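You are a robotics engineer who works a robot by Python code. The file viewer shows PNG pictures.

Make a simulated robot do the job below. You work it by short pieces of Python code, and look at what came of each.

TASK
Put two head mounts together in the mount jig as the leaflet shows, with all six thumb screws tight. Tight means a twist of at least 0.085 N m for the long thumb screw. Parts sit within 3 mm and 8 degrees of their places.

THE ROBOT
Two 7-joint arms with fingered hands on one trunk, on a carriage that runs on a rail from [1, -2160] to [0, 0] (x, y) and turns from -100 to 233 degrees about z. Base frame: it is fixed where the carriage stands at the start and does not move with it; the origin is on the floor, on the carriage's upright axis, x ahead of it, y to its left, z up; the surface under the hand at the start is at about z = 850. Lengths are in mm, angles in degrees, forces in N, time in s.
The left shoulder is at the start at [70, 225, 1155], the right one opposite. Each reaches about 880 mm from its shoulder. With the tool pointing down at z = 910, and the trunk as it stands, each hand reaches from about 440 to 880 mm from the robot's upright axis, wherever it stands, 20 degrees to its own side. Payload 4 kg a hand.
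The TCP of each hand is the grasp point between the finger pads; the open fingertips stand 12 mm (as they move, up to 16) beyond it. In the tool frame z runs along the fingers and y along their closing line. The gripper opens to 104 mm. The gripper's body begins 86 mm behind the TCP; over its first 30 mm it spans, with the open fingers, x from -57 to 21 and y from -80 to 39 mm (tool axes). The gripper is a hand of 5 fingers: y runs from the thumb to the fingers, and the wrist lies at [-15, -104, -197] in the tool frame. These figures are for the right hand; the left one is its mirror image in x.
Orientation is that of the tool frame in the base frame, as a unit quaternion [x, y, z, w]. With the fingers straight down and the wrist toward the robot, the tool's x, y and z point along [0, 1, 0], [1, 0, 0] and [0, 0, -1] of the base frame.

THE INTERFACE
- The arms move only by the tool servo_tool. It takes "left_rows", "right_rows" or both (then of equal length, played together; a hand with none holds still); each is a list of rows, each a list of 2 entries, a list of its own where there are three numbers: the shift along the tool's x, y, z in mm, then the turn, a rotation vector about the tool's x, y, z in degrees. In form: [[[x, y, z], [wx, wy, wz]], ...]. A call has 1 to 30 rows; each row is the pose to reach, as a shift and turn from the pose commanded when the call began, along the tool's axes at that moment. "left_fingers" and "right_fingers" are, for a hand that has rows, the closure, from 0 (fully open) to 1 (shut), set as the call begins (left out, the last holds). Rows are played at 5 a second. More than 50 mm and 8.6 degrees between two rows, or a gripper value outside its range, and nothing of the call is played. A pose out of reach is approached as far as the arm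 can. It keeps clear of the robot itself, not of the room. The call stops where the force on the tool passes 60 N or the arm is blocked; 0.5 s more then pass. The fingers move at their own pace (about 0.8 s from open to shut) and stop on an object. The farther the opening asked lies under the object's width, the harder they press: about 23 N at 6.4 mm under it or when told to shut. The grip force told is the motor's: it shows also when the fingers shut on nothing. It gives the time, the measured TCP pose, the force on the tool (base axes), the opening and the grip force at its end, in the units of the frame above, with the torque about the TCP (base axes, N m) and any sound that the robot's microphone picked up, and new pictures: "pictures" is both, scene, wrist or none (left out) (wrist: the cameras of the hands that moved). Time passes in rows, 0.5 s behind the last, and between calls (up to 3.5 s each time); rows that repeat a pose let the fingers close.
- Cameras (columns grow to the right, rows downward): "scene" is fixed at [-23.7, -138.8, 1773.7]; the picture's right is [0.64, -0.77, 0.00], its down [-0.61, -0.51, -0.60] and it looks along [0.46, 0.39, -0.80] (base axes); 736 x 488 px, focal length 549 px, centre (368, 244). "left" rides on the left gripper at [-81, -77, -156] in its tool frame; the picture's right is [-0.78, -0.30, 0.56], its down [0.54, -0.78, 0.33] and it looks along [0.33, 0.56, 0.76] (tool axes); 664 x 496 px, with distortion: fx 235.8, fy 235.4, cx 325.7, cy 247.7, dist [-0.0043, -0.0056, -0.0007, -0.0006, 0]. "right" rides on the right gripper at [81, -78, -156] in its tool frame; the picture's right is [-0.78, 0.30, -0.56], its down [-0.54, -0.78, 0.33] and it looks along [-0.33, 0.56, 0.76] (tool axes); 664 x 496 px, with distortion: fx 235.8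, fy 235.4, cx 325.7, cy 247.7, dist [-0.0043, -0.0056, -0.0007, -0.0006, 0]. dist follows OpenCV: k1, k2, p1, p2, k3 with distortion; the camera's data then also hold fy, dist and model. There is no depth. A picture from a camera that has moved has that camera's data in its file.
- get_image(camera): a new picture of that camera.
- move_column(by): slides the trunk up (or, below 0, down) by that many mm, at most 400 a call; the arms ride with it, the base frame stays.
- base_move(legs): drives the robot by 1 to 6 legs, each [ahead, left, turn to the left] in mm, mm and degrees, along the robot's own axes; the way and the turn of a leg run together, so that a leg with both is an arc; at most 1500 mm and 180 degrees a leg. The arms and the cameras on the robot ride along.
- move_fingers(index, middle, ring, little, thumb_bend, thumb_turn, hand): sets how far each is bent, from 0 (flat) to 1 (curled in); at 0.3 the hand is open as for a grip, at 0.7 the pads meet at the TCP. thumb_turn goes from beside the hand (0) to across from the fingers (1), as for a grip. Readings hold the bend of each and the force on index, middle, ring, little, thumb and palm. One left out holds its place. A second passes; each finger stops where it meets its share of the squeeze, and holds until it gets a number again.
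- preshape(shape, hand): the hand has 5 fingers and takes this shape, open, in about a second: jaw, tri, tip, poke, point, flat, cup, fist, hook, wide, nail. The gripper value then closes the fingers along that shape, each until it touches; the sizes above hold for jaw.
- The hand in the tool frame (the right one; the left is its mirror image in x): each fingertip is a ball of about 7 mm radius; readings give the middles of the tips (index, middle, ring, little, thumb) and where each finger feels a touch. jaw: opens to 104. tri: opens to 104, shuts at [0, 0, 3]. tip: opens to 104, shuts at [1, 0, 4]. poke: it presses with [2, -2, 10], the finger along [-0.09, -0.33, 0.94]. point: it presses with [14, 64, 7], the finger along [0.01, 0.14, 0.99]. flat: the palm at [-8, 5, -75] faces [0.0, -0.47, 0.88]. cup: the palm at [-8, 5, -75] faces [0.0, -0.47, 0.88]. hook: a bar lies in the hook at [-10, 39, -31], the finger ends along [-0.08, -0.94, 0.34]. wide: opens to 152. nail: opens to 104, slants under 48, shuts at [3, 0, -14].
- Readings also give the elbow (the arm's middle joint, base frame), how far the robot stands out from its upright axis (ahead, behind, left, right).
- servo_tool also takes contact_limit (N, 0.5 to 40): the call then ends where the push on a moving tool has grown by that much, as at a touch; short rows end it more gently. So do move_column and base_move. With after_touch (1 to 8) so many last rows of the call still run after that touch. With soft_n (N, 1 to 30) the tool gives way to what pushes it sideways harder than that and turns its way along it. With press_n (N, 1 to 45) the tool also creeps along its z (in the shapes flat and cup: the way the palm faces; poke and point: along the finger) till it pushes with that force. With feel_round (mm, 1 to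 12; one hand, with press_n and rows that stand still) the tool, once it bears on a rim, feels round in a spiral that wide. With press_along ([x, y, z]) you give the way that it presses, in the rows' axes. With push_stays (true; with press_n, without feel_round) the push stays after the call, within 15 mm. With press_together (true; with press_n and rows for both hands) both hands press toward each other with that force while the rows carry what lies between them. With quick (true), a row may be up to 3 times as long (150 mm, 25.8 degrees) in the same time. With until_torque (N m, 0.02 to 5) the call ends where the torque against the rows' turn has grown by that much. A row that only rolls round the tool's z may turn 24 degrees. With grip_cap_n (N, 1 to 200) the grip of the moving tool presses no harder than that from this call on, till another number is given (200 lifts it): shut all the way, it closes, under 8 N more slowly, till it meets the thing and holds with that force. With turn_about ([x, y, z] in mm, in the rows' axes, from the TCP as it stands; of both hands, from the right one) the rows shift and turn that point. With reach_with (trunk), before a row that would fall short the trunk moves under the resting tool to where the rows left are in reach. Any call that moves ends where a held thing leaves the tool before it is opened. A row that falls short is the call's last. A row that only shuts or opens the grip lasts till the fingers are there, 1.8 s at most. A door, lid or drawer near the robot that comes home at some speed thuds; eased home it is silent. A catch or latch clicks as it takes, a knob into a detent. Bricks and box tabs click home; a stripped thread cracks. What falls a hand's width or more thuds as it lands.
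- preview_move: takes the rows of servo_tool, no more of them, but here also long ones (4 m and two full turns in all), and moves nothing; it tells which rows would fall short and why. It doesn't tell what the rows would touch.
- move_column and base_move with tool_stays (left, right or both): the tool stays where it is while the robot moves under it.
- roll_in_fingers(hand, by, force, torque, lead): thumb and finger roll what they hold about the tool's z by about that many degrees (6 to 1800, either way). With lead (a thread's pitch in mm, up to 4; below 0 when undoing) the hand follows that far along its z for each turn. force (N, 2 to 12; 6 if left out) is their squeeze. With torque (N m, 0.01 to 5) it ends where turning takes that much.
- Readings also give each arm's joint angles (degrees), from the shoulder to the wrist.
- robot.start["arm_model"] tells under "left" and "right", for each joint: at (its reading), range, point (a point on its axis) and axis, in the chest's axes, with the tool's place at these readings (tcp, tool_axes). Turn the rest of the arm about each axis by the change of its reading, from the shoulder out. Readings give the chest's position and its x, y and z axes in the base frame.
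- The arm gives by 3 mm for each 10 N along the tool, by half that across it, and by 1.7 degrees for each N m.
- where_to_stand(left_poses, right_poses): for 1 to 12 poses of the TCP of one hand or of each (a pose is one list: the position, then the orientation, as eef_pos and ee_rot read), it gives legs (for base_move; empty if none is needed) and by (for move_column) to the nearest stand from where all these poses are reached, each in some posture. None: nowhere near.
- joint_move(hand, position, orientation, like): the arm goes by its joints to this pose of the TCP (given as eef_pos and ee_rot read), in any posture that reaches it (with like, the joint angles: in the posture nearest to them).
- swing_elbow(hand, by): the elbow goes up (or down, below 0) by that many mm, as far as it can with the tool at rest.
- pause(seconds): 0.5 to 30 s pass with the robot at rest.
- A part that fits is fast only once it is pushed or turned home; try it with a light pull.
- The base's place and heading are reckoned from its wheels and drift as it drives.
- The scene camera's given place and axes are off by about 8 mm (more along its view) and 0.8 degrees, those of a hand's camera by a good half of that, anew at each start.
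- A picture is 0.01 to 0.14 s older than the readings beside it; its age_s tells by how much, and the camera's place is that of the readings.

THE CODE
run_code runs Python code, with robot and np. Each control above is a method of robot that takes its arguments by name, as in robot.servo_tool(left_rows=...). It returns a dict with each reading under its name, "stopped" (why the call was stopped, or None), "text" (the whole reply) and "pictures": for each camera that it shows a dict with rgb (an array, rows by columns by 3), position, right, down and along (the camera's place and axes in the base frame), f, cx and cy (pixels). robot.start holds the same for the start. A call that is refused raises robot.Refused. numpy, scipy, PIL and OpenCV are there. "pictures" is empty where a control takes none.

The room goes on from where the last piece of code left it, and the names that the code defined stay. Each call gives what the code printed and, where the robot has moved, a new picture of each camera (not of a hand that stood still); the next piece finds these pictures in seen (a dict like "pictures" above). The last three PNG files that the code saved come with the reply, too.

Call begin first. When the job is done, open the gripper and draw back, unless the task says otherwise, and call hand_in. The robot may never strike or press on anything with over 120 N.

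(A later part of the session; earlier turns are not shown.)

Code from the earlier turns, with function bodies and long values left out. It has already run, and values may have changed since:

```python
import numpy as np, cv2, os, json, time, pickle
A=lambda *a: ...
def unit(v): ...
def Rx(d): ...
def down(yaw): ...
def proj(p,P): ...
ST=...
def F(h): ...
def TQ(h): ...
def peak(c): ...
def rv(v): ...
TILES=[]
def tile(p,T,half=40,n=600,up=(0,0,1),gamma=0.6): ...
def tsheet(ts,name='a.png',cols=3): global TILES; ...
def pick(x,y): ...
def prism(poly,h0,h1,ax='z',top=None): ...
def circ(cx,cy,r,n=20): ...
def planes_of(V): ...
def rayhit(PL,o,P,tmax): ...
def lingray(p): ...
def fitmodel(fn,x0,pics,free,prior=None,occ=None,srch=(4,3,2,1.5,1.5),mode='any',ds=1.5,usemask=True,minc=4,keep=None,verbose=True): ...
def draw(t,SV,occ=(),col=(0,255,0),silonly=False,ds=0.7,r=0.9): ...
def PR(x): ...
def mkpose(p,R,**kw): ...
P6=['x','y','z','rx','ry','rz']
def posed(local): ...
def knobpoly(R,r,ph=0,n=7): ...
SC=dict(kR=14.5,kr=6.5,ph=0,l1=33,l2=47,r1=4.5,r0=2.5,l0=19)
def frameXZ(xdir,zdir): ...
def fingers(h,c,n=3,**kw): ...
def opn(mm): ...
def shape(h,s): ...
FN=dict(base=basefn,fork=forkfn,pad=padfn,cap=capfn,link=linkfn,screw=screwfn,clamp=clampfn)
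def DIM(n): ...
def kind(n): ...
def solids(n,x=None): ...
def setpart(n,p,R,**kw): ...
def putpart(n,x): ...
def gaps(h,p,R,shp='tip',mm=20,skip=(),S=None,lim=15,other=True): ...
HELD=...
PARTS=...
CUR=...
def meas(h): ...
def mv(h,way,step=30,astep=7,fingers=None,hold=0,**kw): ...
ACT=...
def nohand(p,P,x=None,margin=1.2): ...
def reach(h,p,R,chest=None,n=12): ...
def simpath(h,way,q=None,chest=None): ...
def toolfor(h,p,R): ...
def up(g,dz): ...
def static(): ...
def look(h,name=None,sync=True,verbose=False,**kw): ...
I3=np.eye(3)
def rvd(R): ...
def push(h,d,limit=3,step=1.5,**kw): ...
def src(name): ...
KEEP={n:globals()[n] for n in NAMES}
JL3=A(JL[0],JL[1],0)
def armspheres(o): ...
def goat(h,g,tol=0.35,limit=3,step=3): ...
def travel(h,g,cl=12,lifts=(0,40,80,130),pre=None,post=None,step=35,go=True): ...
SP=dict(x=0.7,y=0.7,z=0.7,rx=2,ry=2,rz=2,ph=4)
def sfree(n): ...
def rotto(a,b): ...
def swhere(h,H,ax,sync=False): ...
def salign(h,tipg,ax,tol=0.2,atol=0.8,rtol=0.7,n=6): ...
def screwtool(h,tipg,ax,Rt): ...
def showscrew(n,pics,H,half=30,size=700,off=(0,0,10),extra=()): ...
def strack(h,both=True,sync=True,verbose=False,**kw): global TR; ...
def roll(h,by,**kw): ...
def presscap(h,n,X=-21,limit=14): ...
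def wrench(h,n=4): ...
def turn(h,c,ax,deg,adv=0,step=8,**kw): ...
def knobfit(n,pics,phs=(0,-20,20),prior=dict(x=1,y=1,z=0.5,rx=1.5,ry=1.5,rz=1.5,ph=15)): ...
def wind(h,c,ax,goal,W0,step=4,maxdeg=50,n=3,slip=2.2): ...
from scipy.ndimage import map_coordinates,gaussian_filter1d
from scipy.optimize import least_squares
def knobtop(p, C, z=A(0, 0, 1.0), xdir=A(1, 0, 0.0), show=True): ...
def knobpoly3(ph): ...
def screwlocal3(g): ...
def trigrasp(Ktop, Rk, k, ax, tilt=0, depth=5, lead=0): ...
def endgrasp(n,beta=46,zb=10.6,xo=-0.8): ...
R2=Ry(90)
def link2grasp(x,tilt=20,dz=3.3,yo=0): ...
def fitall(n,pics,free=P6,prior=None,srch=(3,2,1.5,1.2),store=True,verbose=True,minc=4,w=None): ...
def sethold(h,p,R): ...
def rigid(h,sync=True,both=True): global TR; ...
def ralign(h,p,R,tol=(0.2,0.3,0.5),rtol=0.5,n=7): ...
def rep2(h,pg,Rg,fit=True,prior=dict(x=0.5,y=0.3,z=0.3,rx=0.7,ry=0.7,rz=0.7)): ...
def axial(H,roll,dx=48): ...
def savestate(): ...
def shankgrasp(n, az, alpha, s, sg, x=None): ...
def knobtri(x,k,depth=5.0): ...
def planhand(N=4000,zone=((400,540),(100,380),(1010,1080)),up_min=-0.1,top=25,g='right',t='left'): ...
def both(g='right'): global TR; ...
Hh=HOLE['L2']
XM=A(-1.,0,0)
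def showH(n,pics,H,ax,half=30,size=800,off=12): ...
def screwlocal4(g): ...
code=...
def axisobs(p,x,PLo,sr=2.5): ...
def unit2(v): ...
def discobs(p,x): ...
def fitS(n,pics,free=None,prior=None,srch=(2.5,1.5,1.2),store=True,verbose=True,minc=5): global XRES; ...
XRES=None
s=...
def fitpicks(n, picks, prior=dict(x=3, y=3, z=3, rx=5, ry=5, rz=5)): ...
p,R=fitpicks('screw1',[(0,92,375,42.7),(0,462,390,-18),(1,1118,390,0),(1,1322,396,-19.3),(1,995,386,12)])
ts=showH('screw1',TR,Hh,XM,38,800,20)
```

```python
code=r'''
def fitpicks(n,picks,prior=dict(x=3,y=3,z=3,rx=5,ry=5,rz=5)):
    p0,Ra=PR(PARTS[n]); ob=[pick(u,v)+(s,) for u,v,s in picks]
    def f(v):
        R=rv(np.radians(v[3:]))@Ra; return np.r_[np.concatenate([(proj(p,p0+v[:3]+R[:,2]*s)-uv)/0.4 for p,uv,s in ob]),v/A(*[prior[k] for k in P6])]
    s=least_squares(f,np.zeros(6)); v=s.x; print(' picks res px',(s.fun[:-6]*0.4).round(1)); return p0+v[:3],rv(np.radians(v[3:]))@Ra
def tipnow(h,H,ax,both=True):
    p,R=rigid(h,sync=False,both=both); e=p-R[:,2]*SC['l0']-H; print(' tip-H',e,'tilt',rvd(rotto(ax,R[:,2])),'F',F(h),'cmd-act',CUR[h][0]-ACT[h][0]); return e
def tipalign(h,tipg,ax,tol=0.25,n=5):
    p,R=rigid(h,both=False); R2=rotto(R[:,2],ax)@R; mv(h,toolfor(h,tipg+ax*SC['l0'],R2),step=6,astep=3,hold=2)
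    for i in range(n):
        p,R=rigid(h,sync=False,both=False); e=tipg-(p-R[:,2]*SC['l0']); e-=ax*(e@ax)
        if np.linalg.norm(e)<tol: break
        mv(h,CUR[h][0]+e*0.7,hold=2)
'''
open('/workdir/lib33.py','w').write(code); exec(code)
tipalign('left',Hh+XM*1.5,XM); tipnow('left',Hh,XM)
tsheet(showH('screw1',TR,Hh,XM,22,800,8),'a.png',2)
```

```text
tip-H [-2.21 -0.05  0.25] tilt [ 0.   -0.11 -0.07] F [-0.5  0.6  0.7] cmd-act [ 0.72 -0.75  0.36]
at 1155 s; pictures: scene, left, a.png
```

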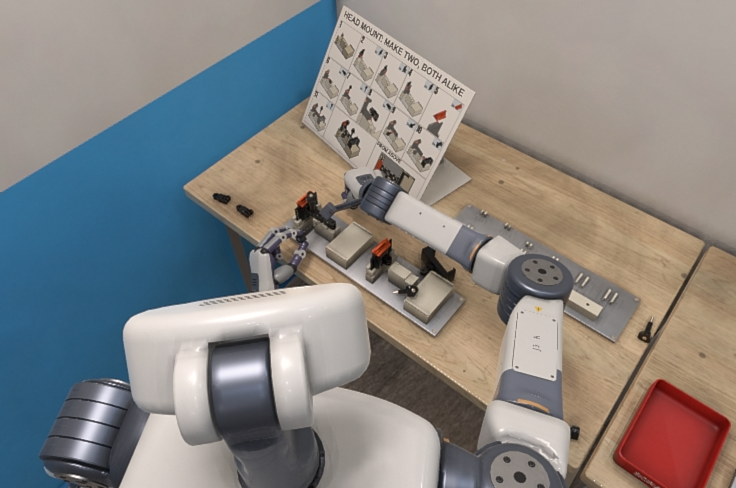

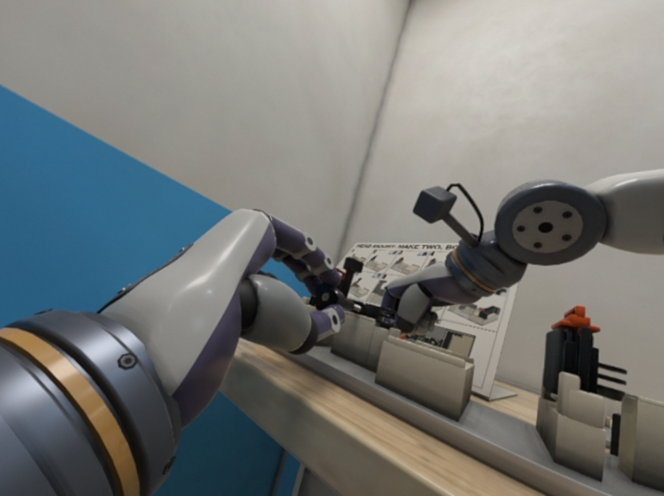

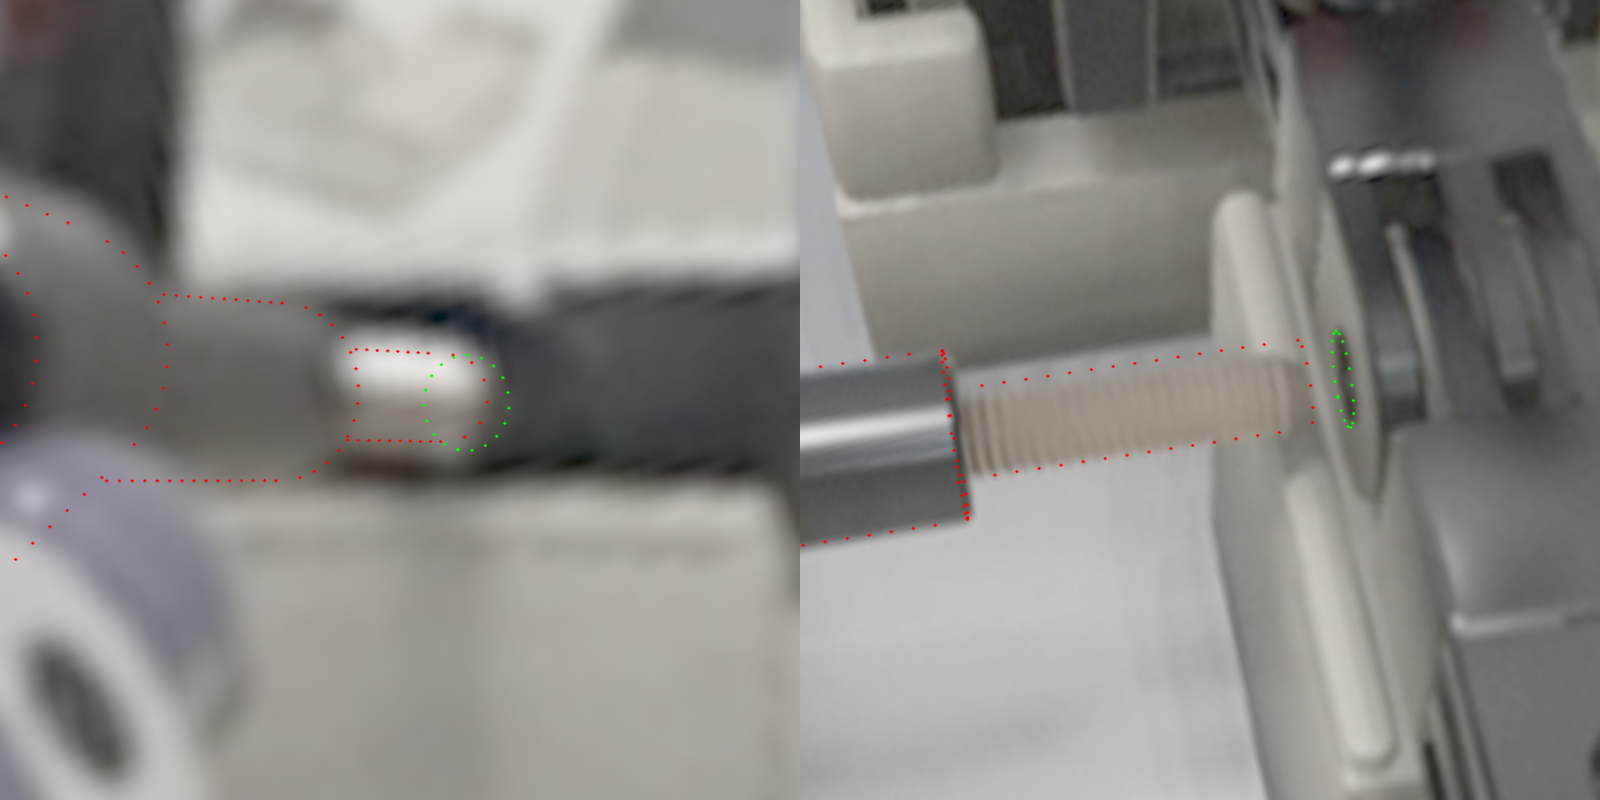

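```python
push('left',(10,0,0),limit=2.5,step=1.0); tipnow('left',Hh,XM)
t1=showH('screw1',TR,Hh,XM,22,620,4)[1:]
if not ST['stopped']:
    push('left',(12,0,0),limit=3,step=1.0); tipnow('left',Hh,XM)
tsheet(t1+showH('screw1',TR,Hh,XM,22,620,4),'a.png',3)
```

```text
push moved [ 7.63  2.34 -0.92] F [0.1 0.1 0.1] T [-0.01 -0.02 -0.03] stop None open 15.2
 tip-H [ 7.18 -0.15 -0.16] tilt [ 0.   -0.12 -0.04] F [0.1 0.1 0.1] cmd-act [ 1.32 -0.61  0.78]
  >> stopped in row 12 (left hand): the force on the tool changed by as much as was asked; the commanded pose now lies on the row's line, as far along as the tool got
 push moved [ 7.31  1.34 -0.12] F [-1.4 -0.8  0.7] T [-0.02  0.   -0.01] stop stopped in row 12 (left hand): the force on the tool changed by as much as was asked; the commanded pose now lies on the row's line, as far along as the tool got open 16.4
 tip-H [16.28 -0.22  0.28] tilt [ 0.   -0.16 -0.04] F [-1.4 -0.8  0.7] cmd-act [-0.47  0.8   0.26]
at 1160 s; pictures: scene, left, a.png
```

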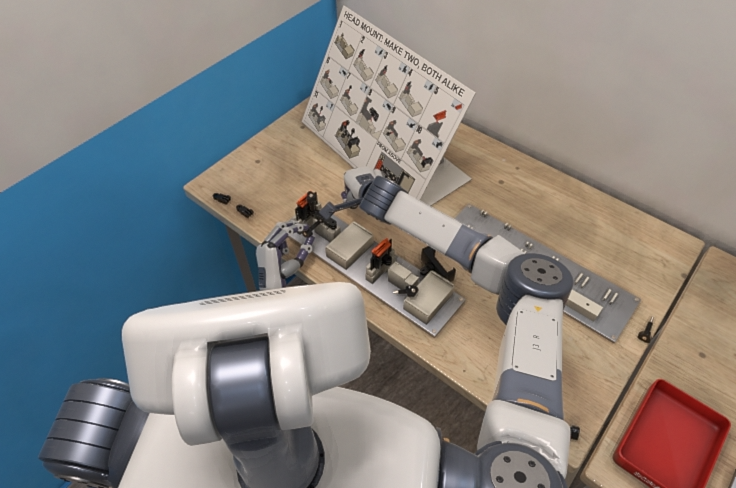

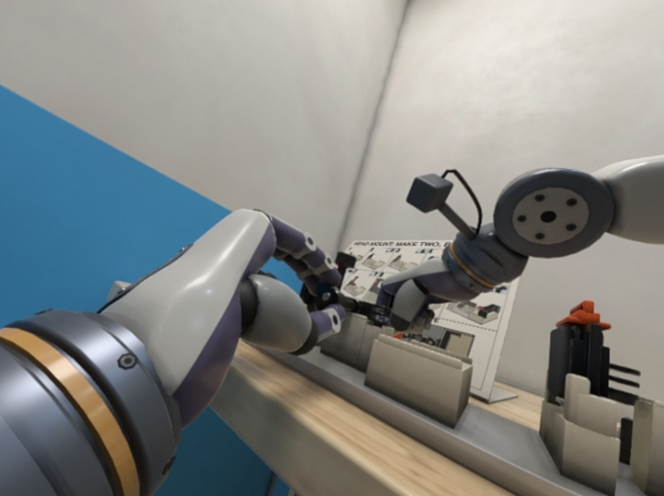

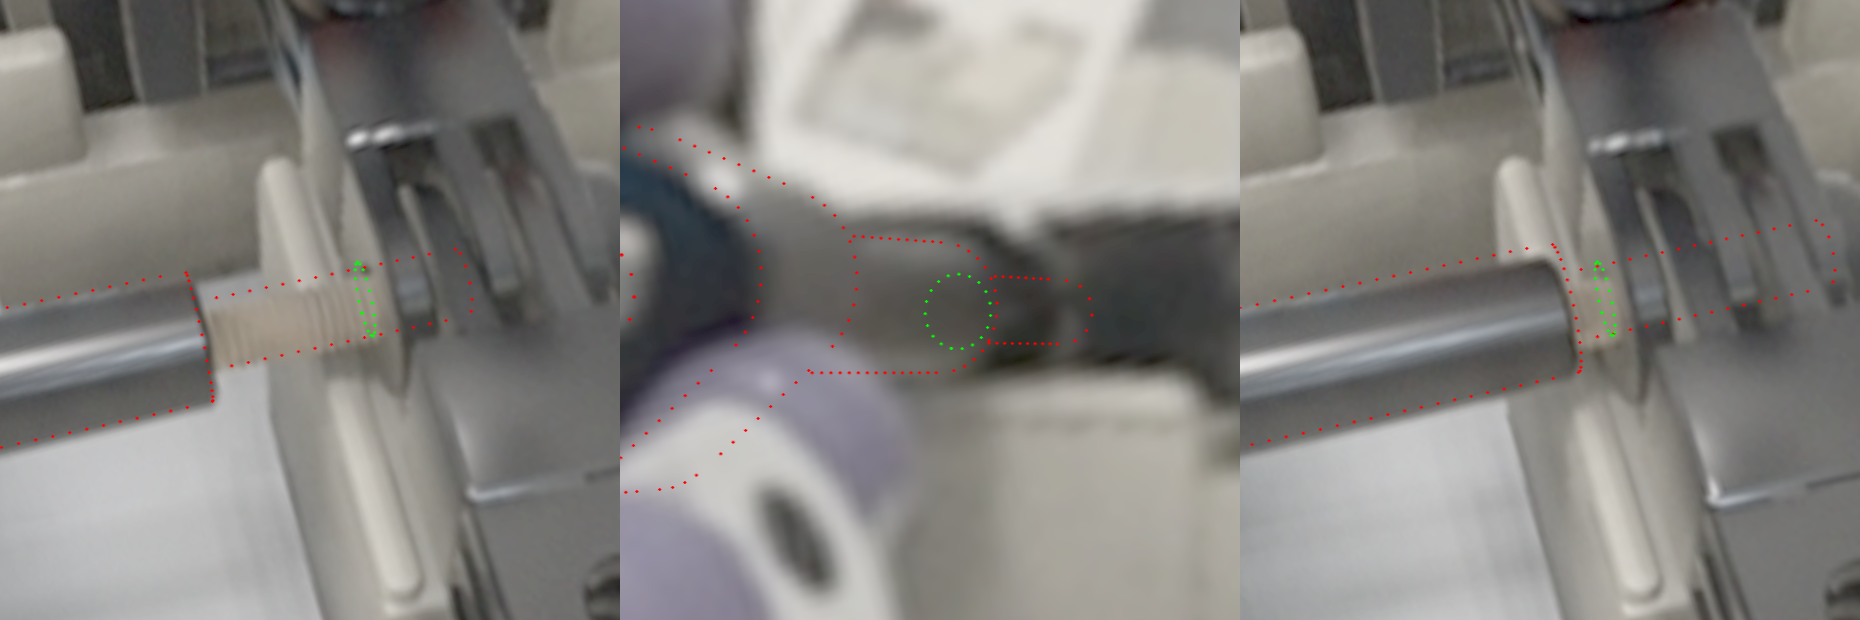

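```python
XP=A(1.,0,0)
def axpt(h,off=(1.0,-0.9)): return CUR[h][0]+CUR[h][1]@A(off[0],off[1],3.5)
print(simpath('left',[(CUR['left'][0],Rx(a)@CUR['left'][1]) for a in (40,80,120,150)]))
mv('left',CUR['left'][0]+A(0.6,0,0),hold=1)
W0=wrench('left',3); print(W0.round(2))
cax=axpt('left'); pics=[look('right',sync=False)]
for i in range(3):
    r=turn('left',cax,XP,40,adv=0.15,hold=1); print(wrench('left',2).round(2),ST['left_finger forces'],ST['left_joint angles'],r['stopped']); pics.append(look('right',sync=False))
    if r['stopped'] or r['short']: break
tsheet([tile(q,Hh+A(0,-2,0),22,470,gamma=0.5) for q in pics],'a.png',4)
```

```text
(np.float64(0.0), 41, array([ 50.,  61., -73., 103., -22.,  22., -22.]), array([ -69.,  552., 1051.]))
[-2.54 -0.37  0.53  0.01 -0.01  0.03]
[-2.56 -0.32  0.22 -0.03 -0.01  0.03] [4.9, 6.7, 0.0, 0.1, 7.6, 0.0] [15.0, 36.8, -44.4, 89.3, 41.8, 50.5, -5.2] None
[-2.61 -0.5   0.19 -0.04 -0.02  0.01] [5.2, 7.0, 0.0, 0.0, 7.4, 0.0] [24.7, 46.3, -51.8, 88.4, 21.6, 48.3, -15.5] None
[-0.76 -0.2   0.11 -0.01  0.   -0.02] [5.0, 6.9, 0.1, 0.0, 7.3, 0.0] [35.0, 54.7, -59.1, 94.7, -1.0, 36.4, -23.3] None
at 1169 s; pictures: scene, left, a.png
```

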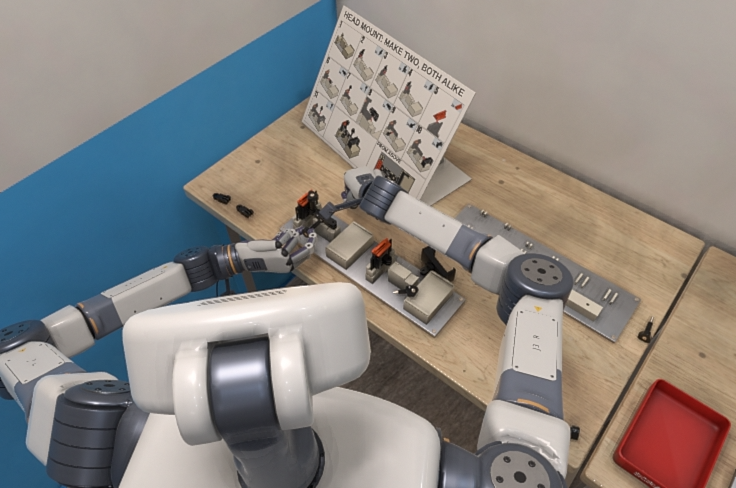

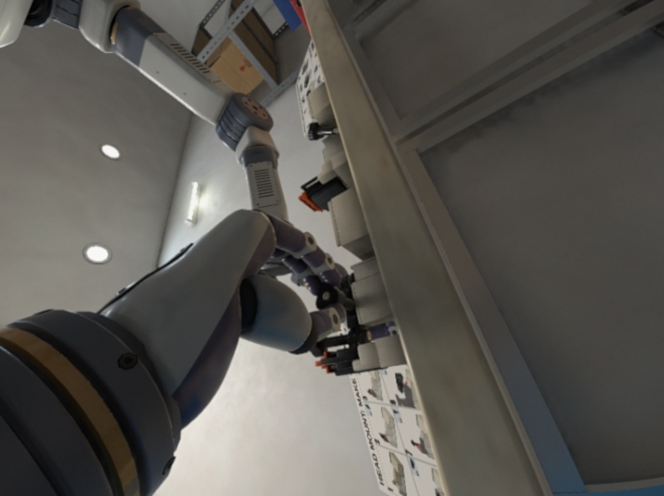

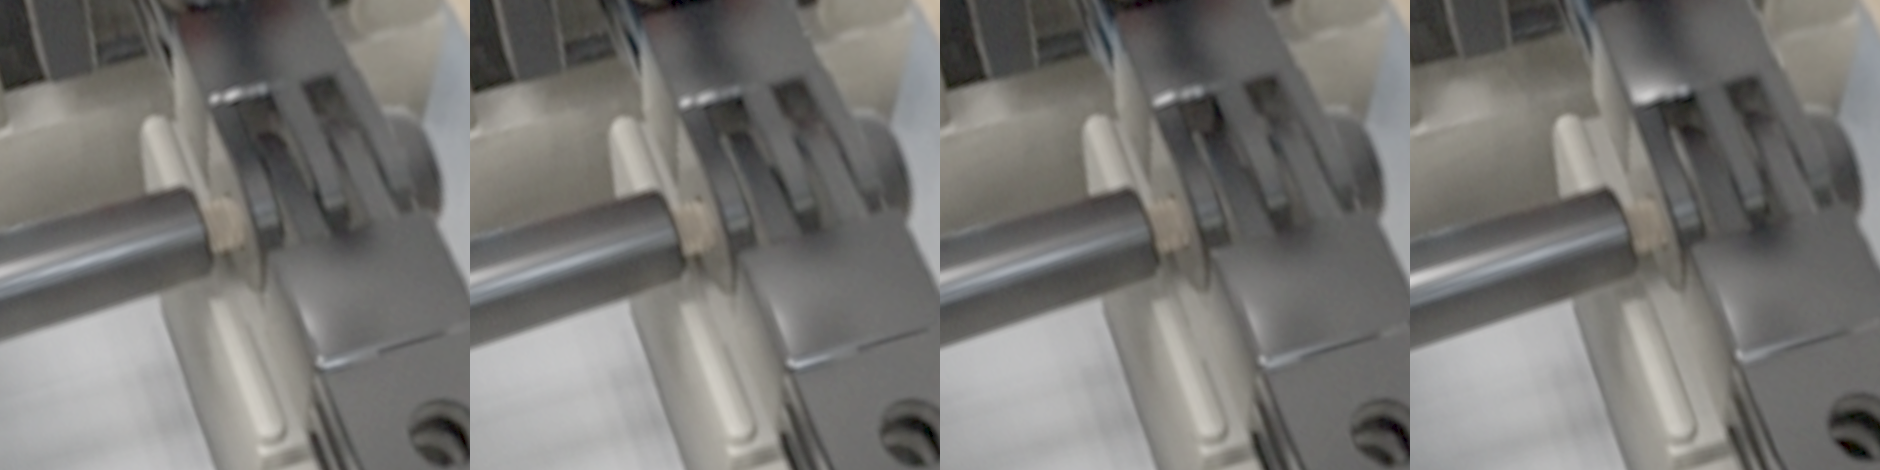

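```python
code=r'''
def stroke(h,c,ax,deg=120,backdeg=120,adv=0.27,cap=9,tq=0.05,op=31):
    fingers(h,opn(op),4); r=turn(h,c,ax,-backdeg,step=8.4,hold=1)
    if r['stopped'] or r['short']: return r
    fingers(h,1.0,8,grip_cap_n=float(cap)); f=ST[h+'_finger forces']; F0=F(h)
    r=turn(h,c,ax,deg,adv=adv,step=8.0,hold=1,until_torque=float(tq))
    print(' stroke: grip',f,F0,'end',ST[h+'_finger forces'],F(h),TQ(h),'open',ST[h+'_opening'],r['stopped']); return r
'''
open('/workdir/lib34.py','w').write(code); exec(code)
HELD.pop('left'); pics=[pics[-1]]
for i in range(6):
    r=stroke('left',cax,XP)
    if r['stopped'] or r['short']: break
    if i%2: pics.append(look('right',sync=False))
tsheet([tile(q,Hh+A(0,-2,0),22,470,gamma=0.5) for q in pics],'a.png',4)
```

```text
stroke: grip [2.7, 2.7, 0.1, 0.0, 5.5, 0.0] [-0.1  0.  -1.2] end [3.1, 3.5, 0.1, 0.0, 5.6, 0.0] [ 0.3 -0.7  0.5] [-0.05  0.01  0.  ] open 11.6 None
 stroke: grip [2.5, 4.0, 0.0, 0.1, 5.9, 0.1] [ 0.4 -0.1  0. ] end [2.5, 4.6, 0.0, 0.0, 6.3, 0.0] [0.5 0.6 0. ] [-0.01 -0.02  0.02] open 11.4 None
 stroke: grip [2.5, 3.0, 0.1, 0.0, 5.8, 0.0] [-0.3  0.3  0.8] end [2.4, 3.4, 0.0, 0.0, 5.9, 0.1] [ 0.5 -0.8  0.6] [-0.01 -0.01  0.01] open 11.6 None
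 stroke: grip [2.1, 3.6, 0.1, 0.0, 5.2, 0.1] [ 0.3  0.7 -0.7] end [2.4, 3.5, 0.0, 0.0, 5.8, 0.0] [-0.2  0.8  0.4] [ 0.   -0.02  0.01] open 10.5 None
 stroke: grip [2.3, 3.3, 0.0, 0.0, 5.0, 0.0] [ 0.1 -0.1 -0.6] end [2.1, 3.5, 0.0, 0.0, 5.4, 0.0] [-0.2  0.   0.2] [-0.05 -0.01  0.01] open 12.4 None
 stroke: grip [2.0, 3.7, 0.0, 0.1, 5.2, 0.1] [-0.4 -0.1  0.2] end [1.9, 5.1, 0.1, 0.0, 6.3, 0.0] [ 0.8 -0.7  0.3] [ 0.    0.03 -0.01] open 10.8 None
at 1236 s; pictures: scene, left, a.png
```

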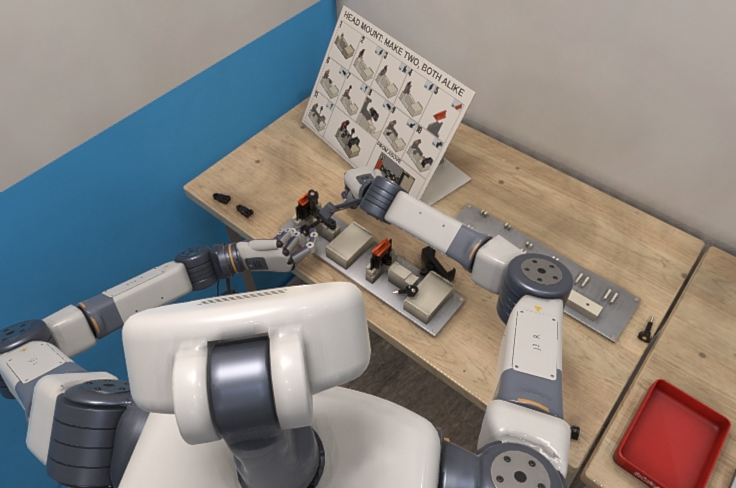

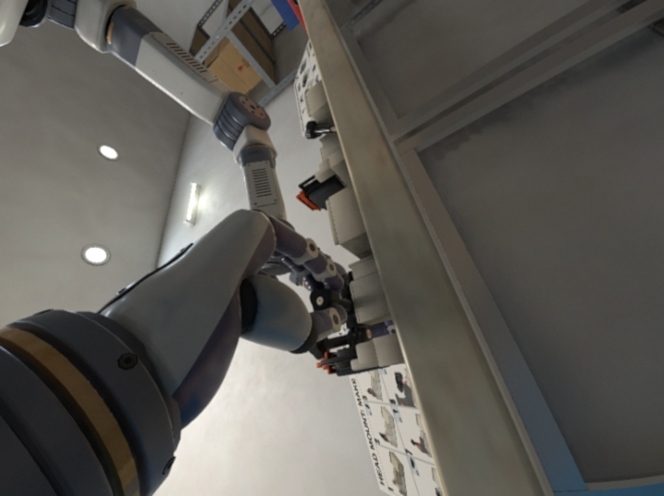

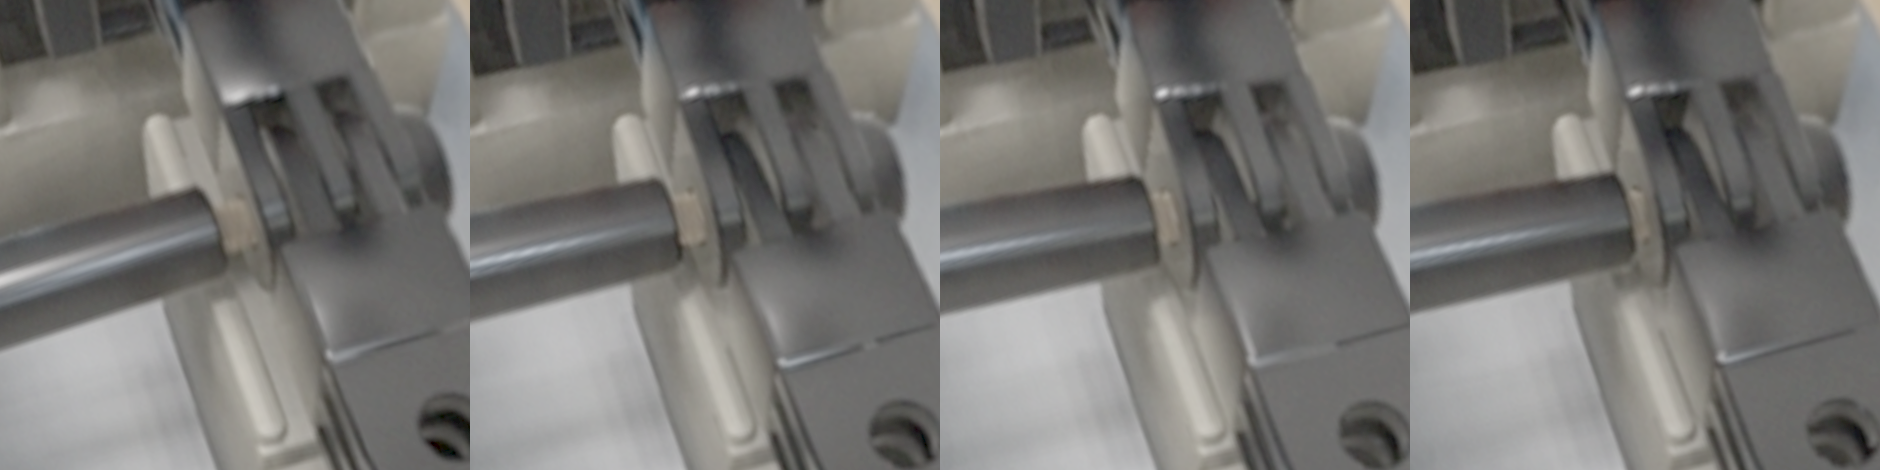

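```python
pics=[pics[-1]]
for i in range(2):
    r=stroke('left',cax,XP)
    pics.append(look('right',sync=False))
    if r['stopped'] or r['short']: break
fingers('left',opn(31),4)
a=look('right'); pics.append(a)
for n,fr in (('link1',['x','y','rz']),('link4',['x','y','rz','rx'])):
    fitall(n,[a],free=fr,prior=dict(x=1,y=0.5,rz=1.5,rx=0.5)); p,R=PR(PARTS[n]); print(p-JL3,rvd(R@(R2 if n=='link4' else I3).T))
ps,Rs=knobfit('screw3',[a],phs=(0,),prior=dict(x=1,y=1,z=0.2,rx=1,ry=1,ph=3)); Kt=ps+Rs[:,2]*43.3; print(Kt-JL3)
setpart('screw1',Hh+A(-0.7,0,0),frameXZ((0,0,1),XM))
for yaw in (60,75,90,105):
    gp=(Kt-down(yaw)@A(2.5,10.5,12.8),down(yaw)); print(yaw,reach('right',*gp,n=4),gaps('right',*gp,mm=4,lim=25))
tsheet([tile(q,Hh+A(0,-2,0),22,470,gamma=0.5) for q in pics],'a.png',4)
```

```text
stroke: grip [2.4, 3.2, 0.0, 0.0, 4.9, 0.1] [ 0.7  0.3 -0.2] end [2.4, 6.3, 0.0, 0.1, 7.8, 0.0] [ 0.1 -0.5 -0.1] [-0.02  0.01  0.04] open 12.7 None
 stroke: grip [2.7, 5.4, 0.0, 0.0, 7.0, 0.0] [0.4 0.3 0.4] end [2.8, 6.3, 0.0, 0.0, 8.3, 0.0] [-0.7  0.8 -0.1] [-0.02 -0.02  0.01] open 11.3 None
link1 p [485.05 423.92 911.59] d [0.16 0.09 0.  ] rot [0.  0.  0.1] sd [0.03 0.06 0.12] n 175 med 0.39
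[  0.38 -31.33 911.59] [0.   0.   0.38]
link4 p [485.03 395.68 911.8 ] d [-0.05 -0.47  0.  ] rot [0.38 0.   2.23] sd [0.02 0.04 0.13 0.25] n 212 med 0.25
[  0.36 -59.57 911.8 ] [1.43 0.02 0.99]
screw3 shoulder [484.55 436.91 919.3 ] d [ 0.76 -0.66  0.  ] axis [-0.02 -0.    1.  ] turned -0.6 n 35 med 0.16
[ -1.08 -18.37 962.59]
60 (25, array([  79.,    2.,  -72.,   72., -128.,   73., -142.]), array([ 459.,   15., 1107.])) {'cap1': (21.2, [0, 9, 4]), 'screw3': (1.9, [0, 9, 4])}
75 (8, array([  75.,    1.,  -64.,   69., -124.,   71., -164.]), array([ 455.,   13., 1086.])) {'cap1': (21.0, [0, 9, 4]), 'screw3': (1.9, [0, 9, 4])}
90 (20, array([ 69.,  -3., -50.,  63.,  56., -77.,  -9.]), array([ 434.,   30., 1058.])) {'cap1': (20.7, [0, 9, 4]), 'screw3': (1.9, [0, 9, 4])}
105 (24, array([ 83.,   1., -73.,  54.,  90., -66., -27.]), array([ 459.,   21., 1128.])) {'cap1': (20.3, [0, 9, 4]), 'screw3': (1.9, [0, 9, 4])}
at 1260 s; pictures: scene, left, a.png
```

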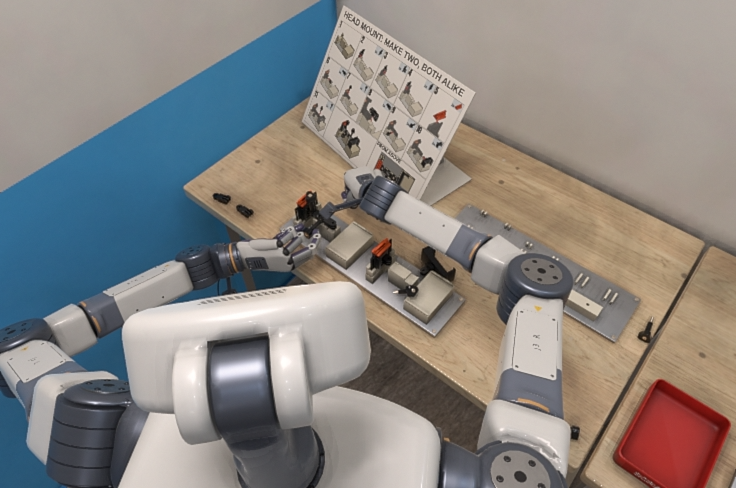

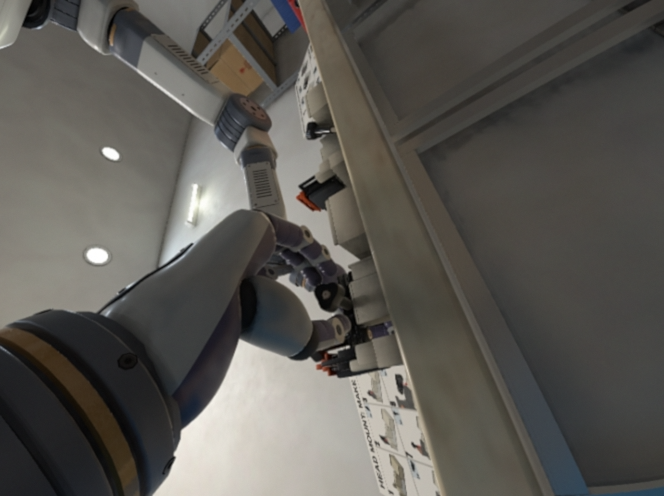

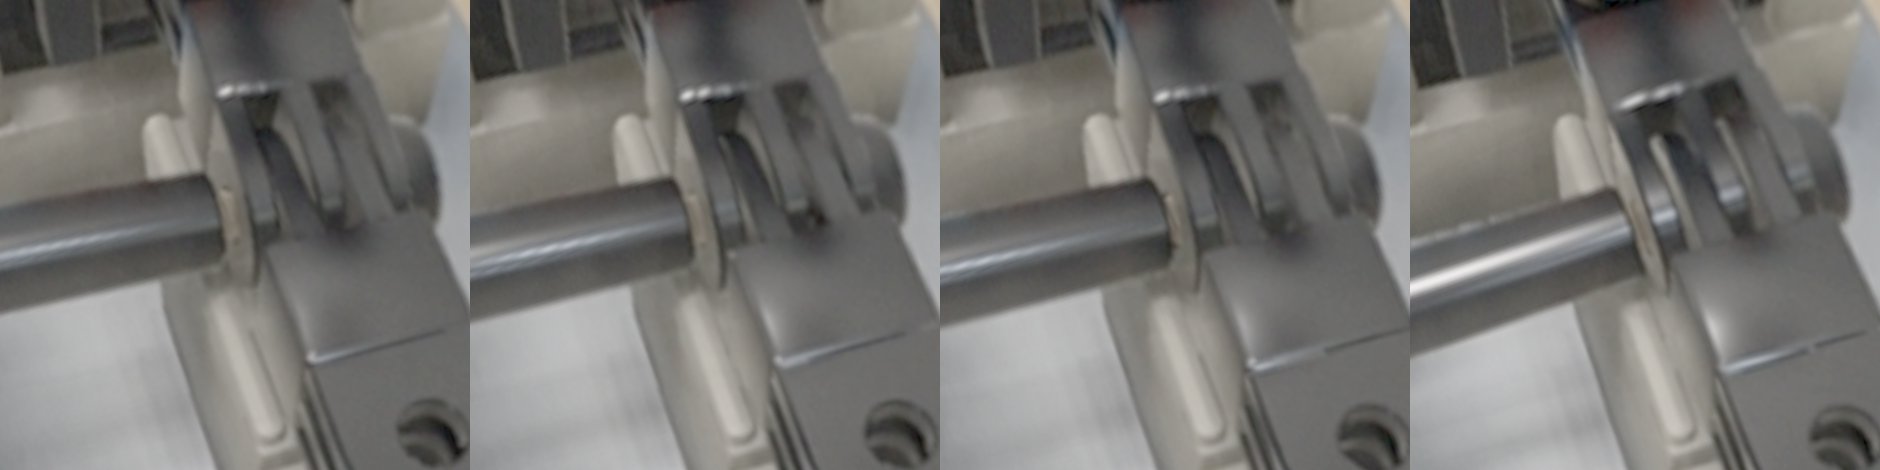

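```python
Rt=down(100); gp=(Kt-Rt@A(2.0,11,12.8),Rt)
travel('right',up(gp,50),lifts=(0,30,60))
shape('right','tip'); fingers('right',opn(5))
a=look('right'); mv('right',up(gp,20),step=15,hold=1); b=look('right')
C,Rk,v=None,None,None
ps,Rs=knobfit('screw3',[a,b],phs=(0,),prior=dict(x=1,y=1,z=0.2,rx=0.7,ry=0.7,ph=3)); Kt=ps+Rs[:,2]*43.3; print(Kt-JL3)
gp=(Kt-Rt@A(2.0,11,12.8),Rt); goat('right',up(gp,3),tol=0.6)
WR0=wrench('right',3)
r=mv('right',CUR['right'][0]+A(0,0,-3),step=1,contact_limit=2.5,hold=1)
def presshold(h,W0,goal=7):
    for i in range(8):
        W=wrench(h,2)-W0; print('  hold',W[:3].round(1),ST[h+'_touch'][0] if h+'_touch' in ST else None)
        if abs(W[2]-goal)<1: break
        mv(h,CUR[h][0]+A(0,0,np.clip((W[2]-goal)/2.2,-1.5,1.5)),hold=2)
presshold('right',WR0)
a=look('right',sync=False); l=look('left',sync=False); print(l['nloc'],l['vp']-CUR['left'][0],meas('left')[0]-CUR['left'][0])
tsheet([tile(a,Hh+A(-10,10,15),50,800,gamma=0.5),tile(l,Hh+A(-40,0,0),35,800,gamma=0.5)],'a.png',2)
```

```text
travel right lift 30 clear 42 qm 25
screw3 shoulder [484.83 438.14 919.33] d [0.28 1.23 0.03] axis [-0.03  0.01  1.  ] turned -0.0 n 72 med 0.05
[ -1.03 -16.66 962.61]
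  at goal err (tool axes) [-0.5  -0.13  0.43] rot [ 0.05 -0.07 -0.17] F [-0.6  0.5  0. ]
  hold [ 0.4 -0.5  2.3] [3.5, 11.7, 11.6]
  hold [ 0.2 -0.7  3.4] [3.9, 11.2, 12.0]
  hold [ 0.6 -1.1  6.4] [4.0, 10.9, 12.8]
(7, 251) [ 1.28 -0.84 -0.68] [ 0.21 -0.53 -0.45]
at 1277 s; pictures: scene, right, a.png
```

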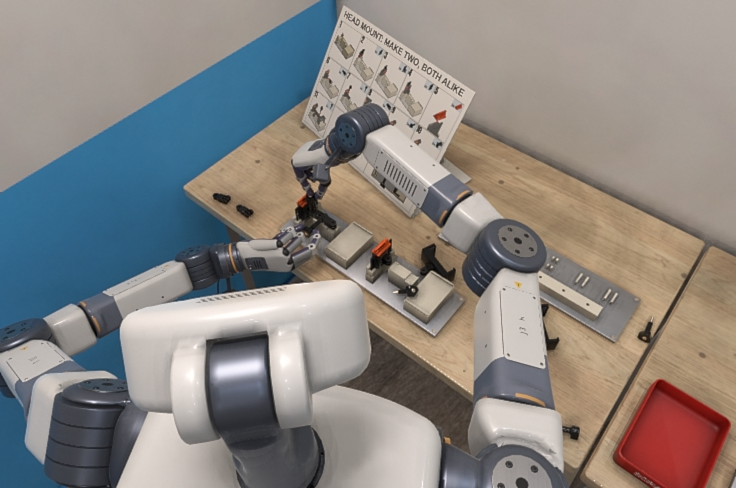

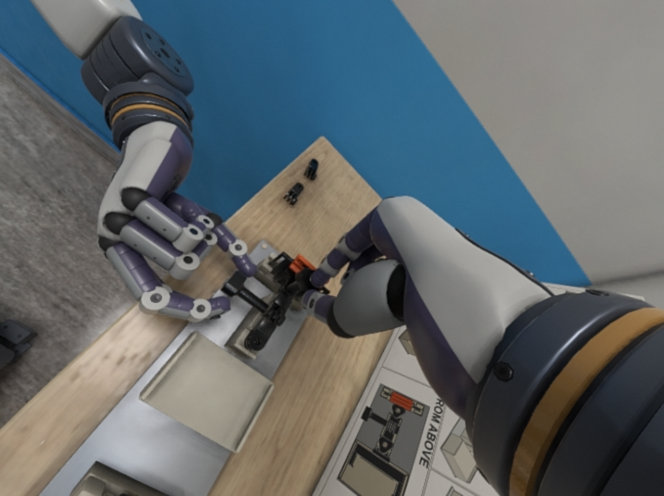

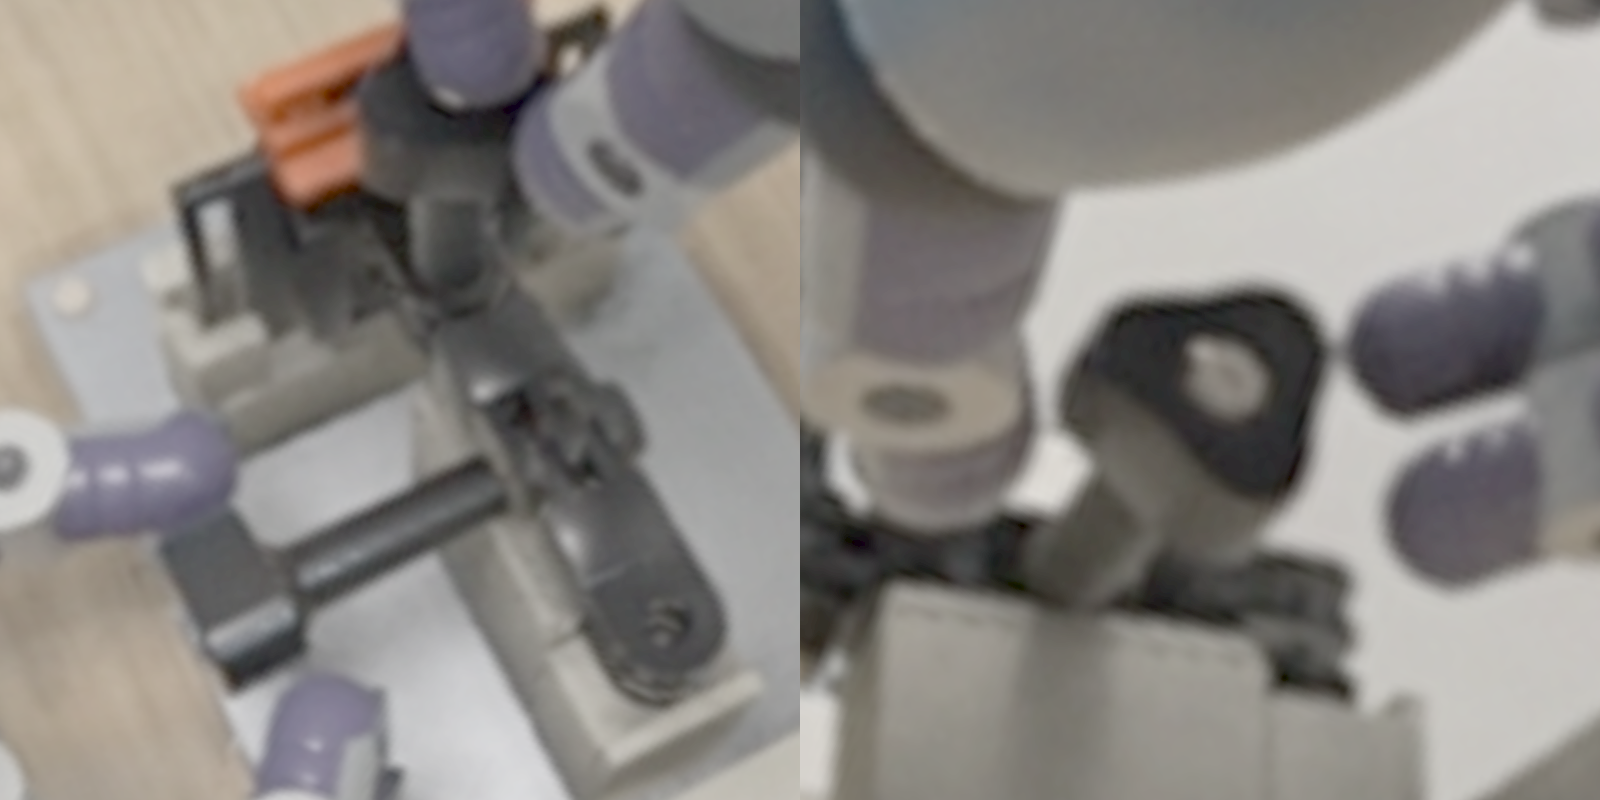

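```python
import glob, re
def src2(name):
    out=None
    fs=sorted(glob.glob('/workdir/lib*.py'),key=lambda s:int(re.findall(r'lib(\d+)',s)[0]))
    for f in fs:
        t=open(f).read()
        m=re.search(r'^def '+name+r'\(.*?(?=^\S|\Z)',t,flags=re.S|re.M)
        if m:
            # get full def
            i=m.start(); lines=t[i:].split('\n'); o=[lines[0]]
            for l in lines[1:]:
                if l and not l[0].isspace(): break
                o.append(l)
            out=(f,'\n'.join(o))
    print(out[0] if out else 'none',name); 
    if out: print(out[1])
for n in ['stroke','wind','turn','wrench','roll','axpt','presshold','grip','opn','release','fingers','push','goat','mv']:
    src2(n)
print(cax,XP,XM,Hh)
```

```text
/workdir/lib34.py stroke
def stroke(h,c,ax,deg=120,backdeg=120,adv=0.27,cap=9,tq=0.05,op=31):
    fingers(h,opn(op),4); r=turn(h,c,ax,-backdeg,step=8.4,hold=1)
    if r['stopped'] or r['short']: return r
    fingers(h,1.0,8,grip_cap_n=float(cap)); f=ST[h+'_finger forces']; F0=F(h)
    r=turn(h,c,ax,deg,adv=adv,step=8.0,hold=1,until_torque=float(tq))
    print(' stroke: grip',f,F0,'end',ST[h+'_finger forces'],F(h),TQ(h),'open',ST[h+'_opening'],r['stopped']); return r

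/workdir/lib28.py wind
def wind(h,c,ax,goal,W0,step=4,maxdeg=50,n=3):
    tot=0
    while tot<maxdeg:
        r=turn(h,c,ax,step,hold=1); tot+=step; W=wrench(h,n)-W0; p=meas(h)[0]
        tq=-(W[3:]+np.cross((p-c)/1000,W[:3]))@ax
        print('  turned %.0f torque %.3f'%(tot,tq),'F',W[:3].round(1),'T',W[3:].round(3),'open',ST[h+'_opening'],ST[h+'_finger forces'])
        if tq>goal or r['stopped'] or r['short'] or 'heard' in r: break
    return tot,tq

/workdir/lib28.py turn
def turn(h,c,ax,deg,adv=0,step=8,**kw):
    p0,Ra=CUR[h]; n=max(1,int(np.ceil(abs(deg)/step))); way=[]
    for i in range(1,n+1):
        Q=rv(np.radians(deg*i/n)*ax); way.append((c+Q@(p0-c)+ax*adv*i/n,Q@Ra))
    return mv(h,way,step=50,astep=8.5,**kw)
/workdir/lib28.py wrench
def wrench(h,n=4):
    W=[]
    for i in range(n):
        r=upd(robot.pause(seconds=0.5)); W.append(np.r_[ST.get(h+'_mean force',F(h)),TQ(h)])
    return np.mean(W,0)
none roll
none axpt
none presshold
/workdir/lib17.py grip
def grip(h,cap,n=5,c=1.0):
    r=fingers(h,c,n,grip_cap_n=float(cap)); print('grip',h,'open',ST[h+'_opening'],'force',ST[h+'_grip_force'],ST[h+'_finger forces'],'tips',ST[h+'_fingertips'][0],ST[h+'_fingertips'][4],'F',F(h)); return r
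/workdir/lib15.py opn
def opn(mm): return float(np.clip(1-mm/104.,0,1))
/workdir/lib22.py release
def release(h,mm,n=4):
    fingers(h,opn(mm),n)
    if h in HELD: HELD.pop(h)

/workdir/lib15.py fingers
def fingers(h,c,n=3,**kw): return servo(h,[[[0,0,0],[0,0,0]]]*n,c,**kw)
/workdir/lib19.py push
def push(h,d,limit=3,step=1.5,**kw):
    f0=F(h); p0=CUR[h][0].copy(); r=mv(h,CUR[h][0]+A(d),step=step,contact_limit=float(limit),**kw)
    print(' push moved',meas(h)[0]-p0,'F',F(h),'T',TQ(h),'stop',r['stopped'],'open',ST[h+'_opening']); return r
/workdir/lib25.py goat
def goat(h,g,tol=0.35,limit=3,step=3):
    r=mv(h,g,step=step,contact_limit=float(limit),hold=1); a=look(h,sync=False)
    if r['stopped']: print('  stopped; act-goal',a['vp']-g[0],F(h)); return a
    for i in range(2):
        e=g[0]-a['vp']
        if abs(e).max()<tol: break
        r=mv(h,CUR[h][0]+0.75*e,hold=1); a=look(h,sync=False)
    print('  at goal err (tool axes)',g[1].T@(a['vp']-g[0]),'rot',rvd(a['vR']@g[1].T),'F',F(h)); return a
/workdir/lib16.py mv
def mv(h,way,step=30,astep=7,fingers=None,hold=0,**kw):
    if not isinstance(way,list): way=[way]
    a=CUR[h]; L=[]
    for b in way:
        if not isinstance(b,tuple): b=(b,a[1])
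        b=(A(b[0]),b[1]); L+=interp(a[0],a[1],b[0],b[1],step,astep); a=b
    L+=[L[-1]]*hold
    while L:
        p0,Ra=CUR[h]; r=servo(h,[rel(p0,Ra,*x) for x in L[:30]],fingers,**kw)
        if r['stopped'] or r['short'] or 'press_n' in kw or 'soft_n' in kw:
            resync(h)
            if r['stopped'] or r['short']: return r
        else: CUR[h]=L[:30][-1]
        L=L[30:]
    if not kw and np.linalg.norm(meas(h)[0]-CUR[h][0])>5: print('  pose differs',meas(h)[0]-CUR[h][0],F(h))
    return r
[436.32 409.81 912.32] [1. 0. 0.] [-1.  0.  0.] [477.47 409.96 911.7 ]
at 1277 s; pictures: none, as the robot has not moved
```

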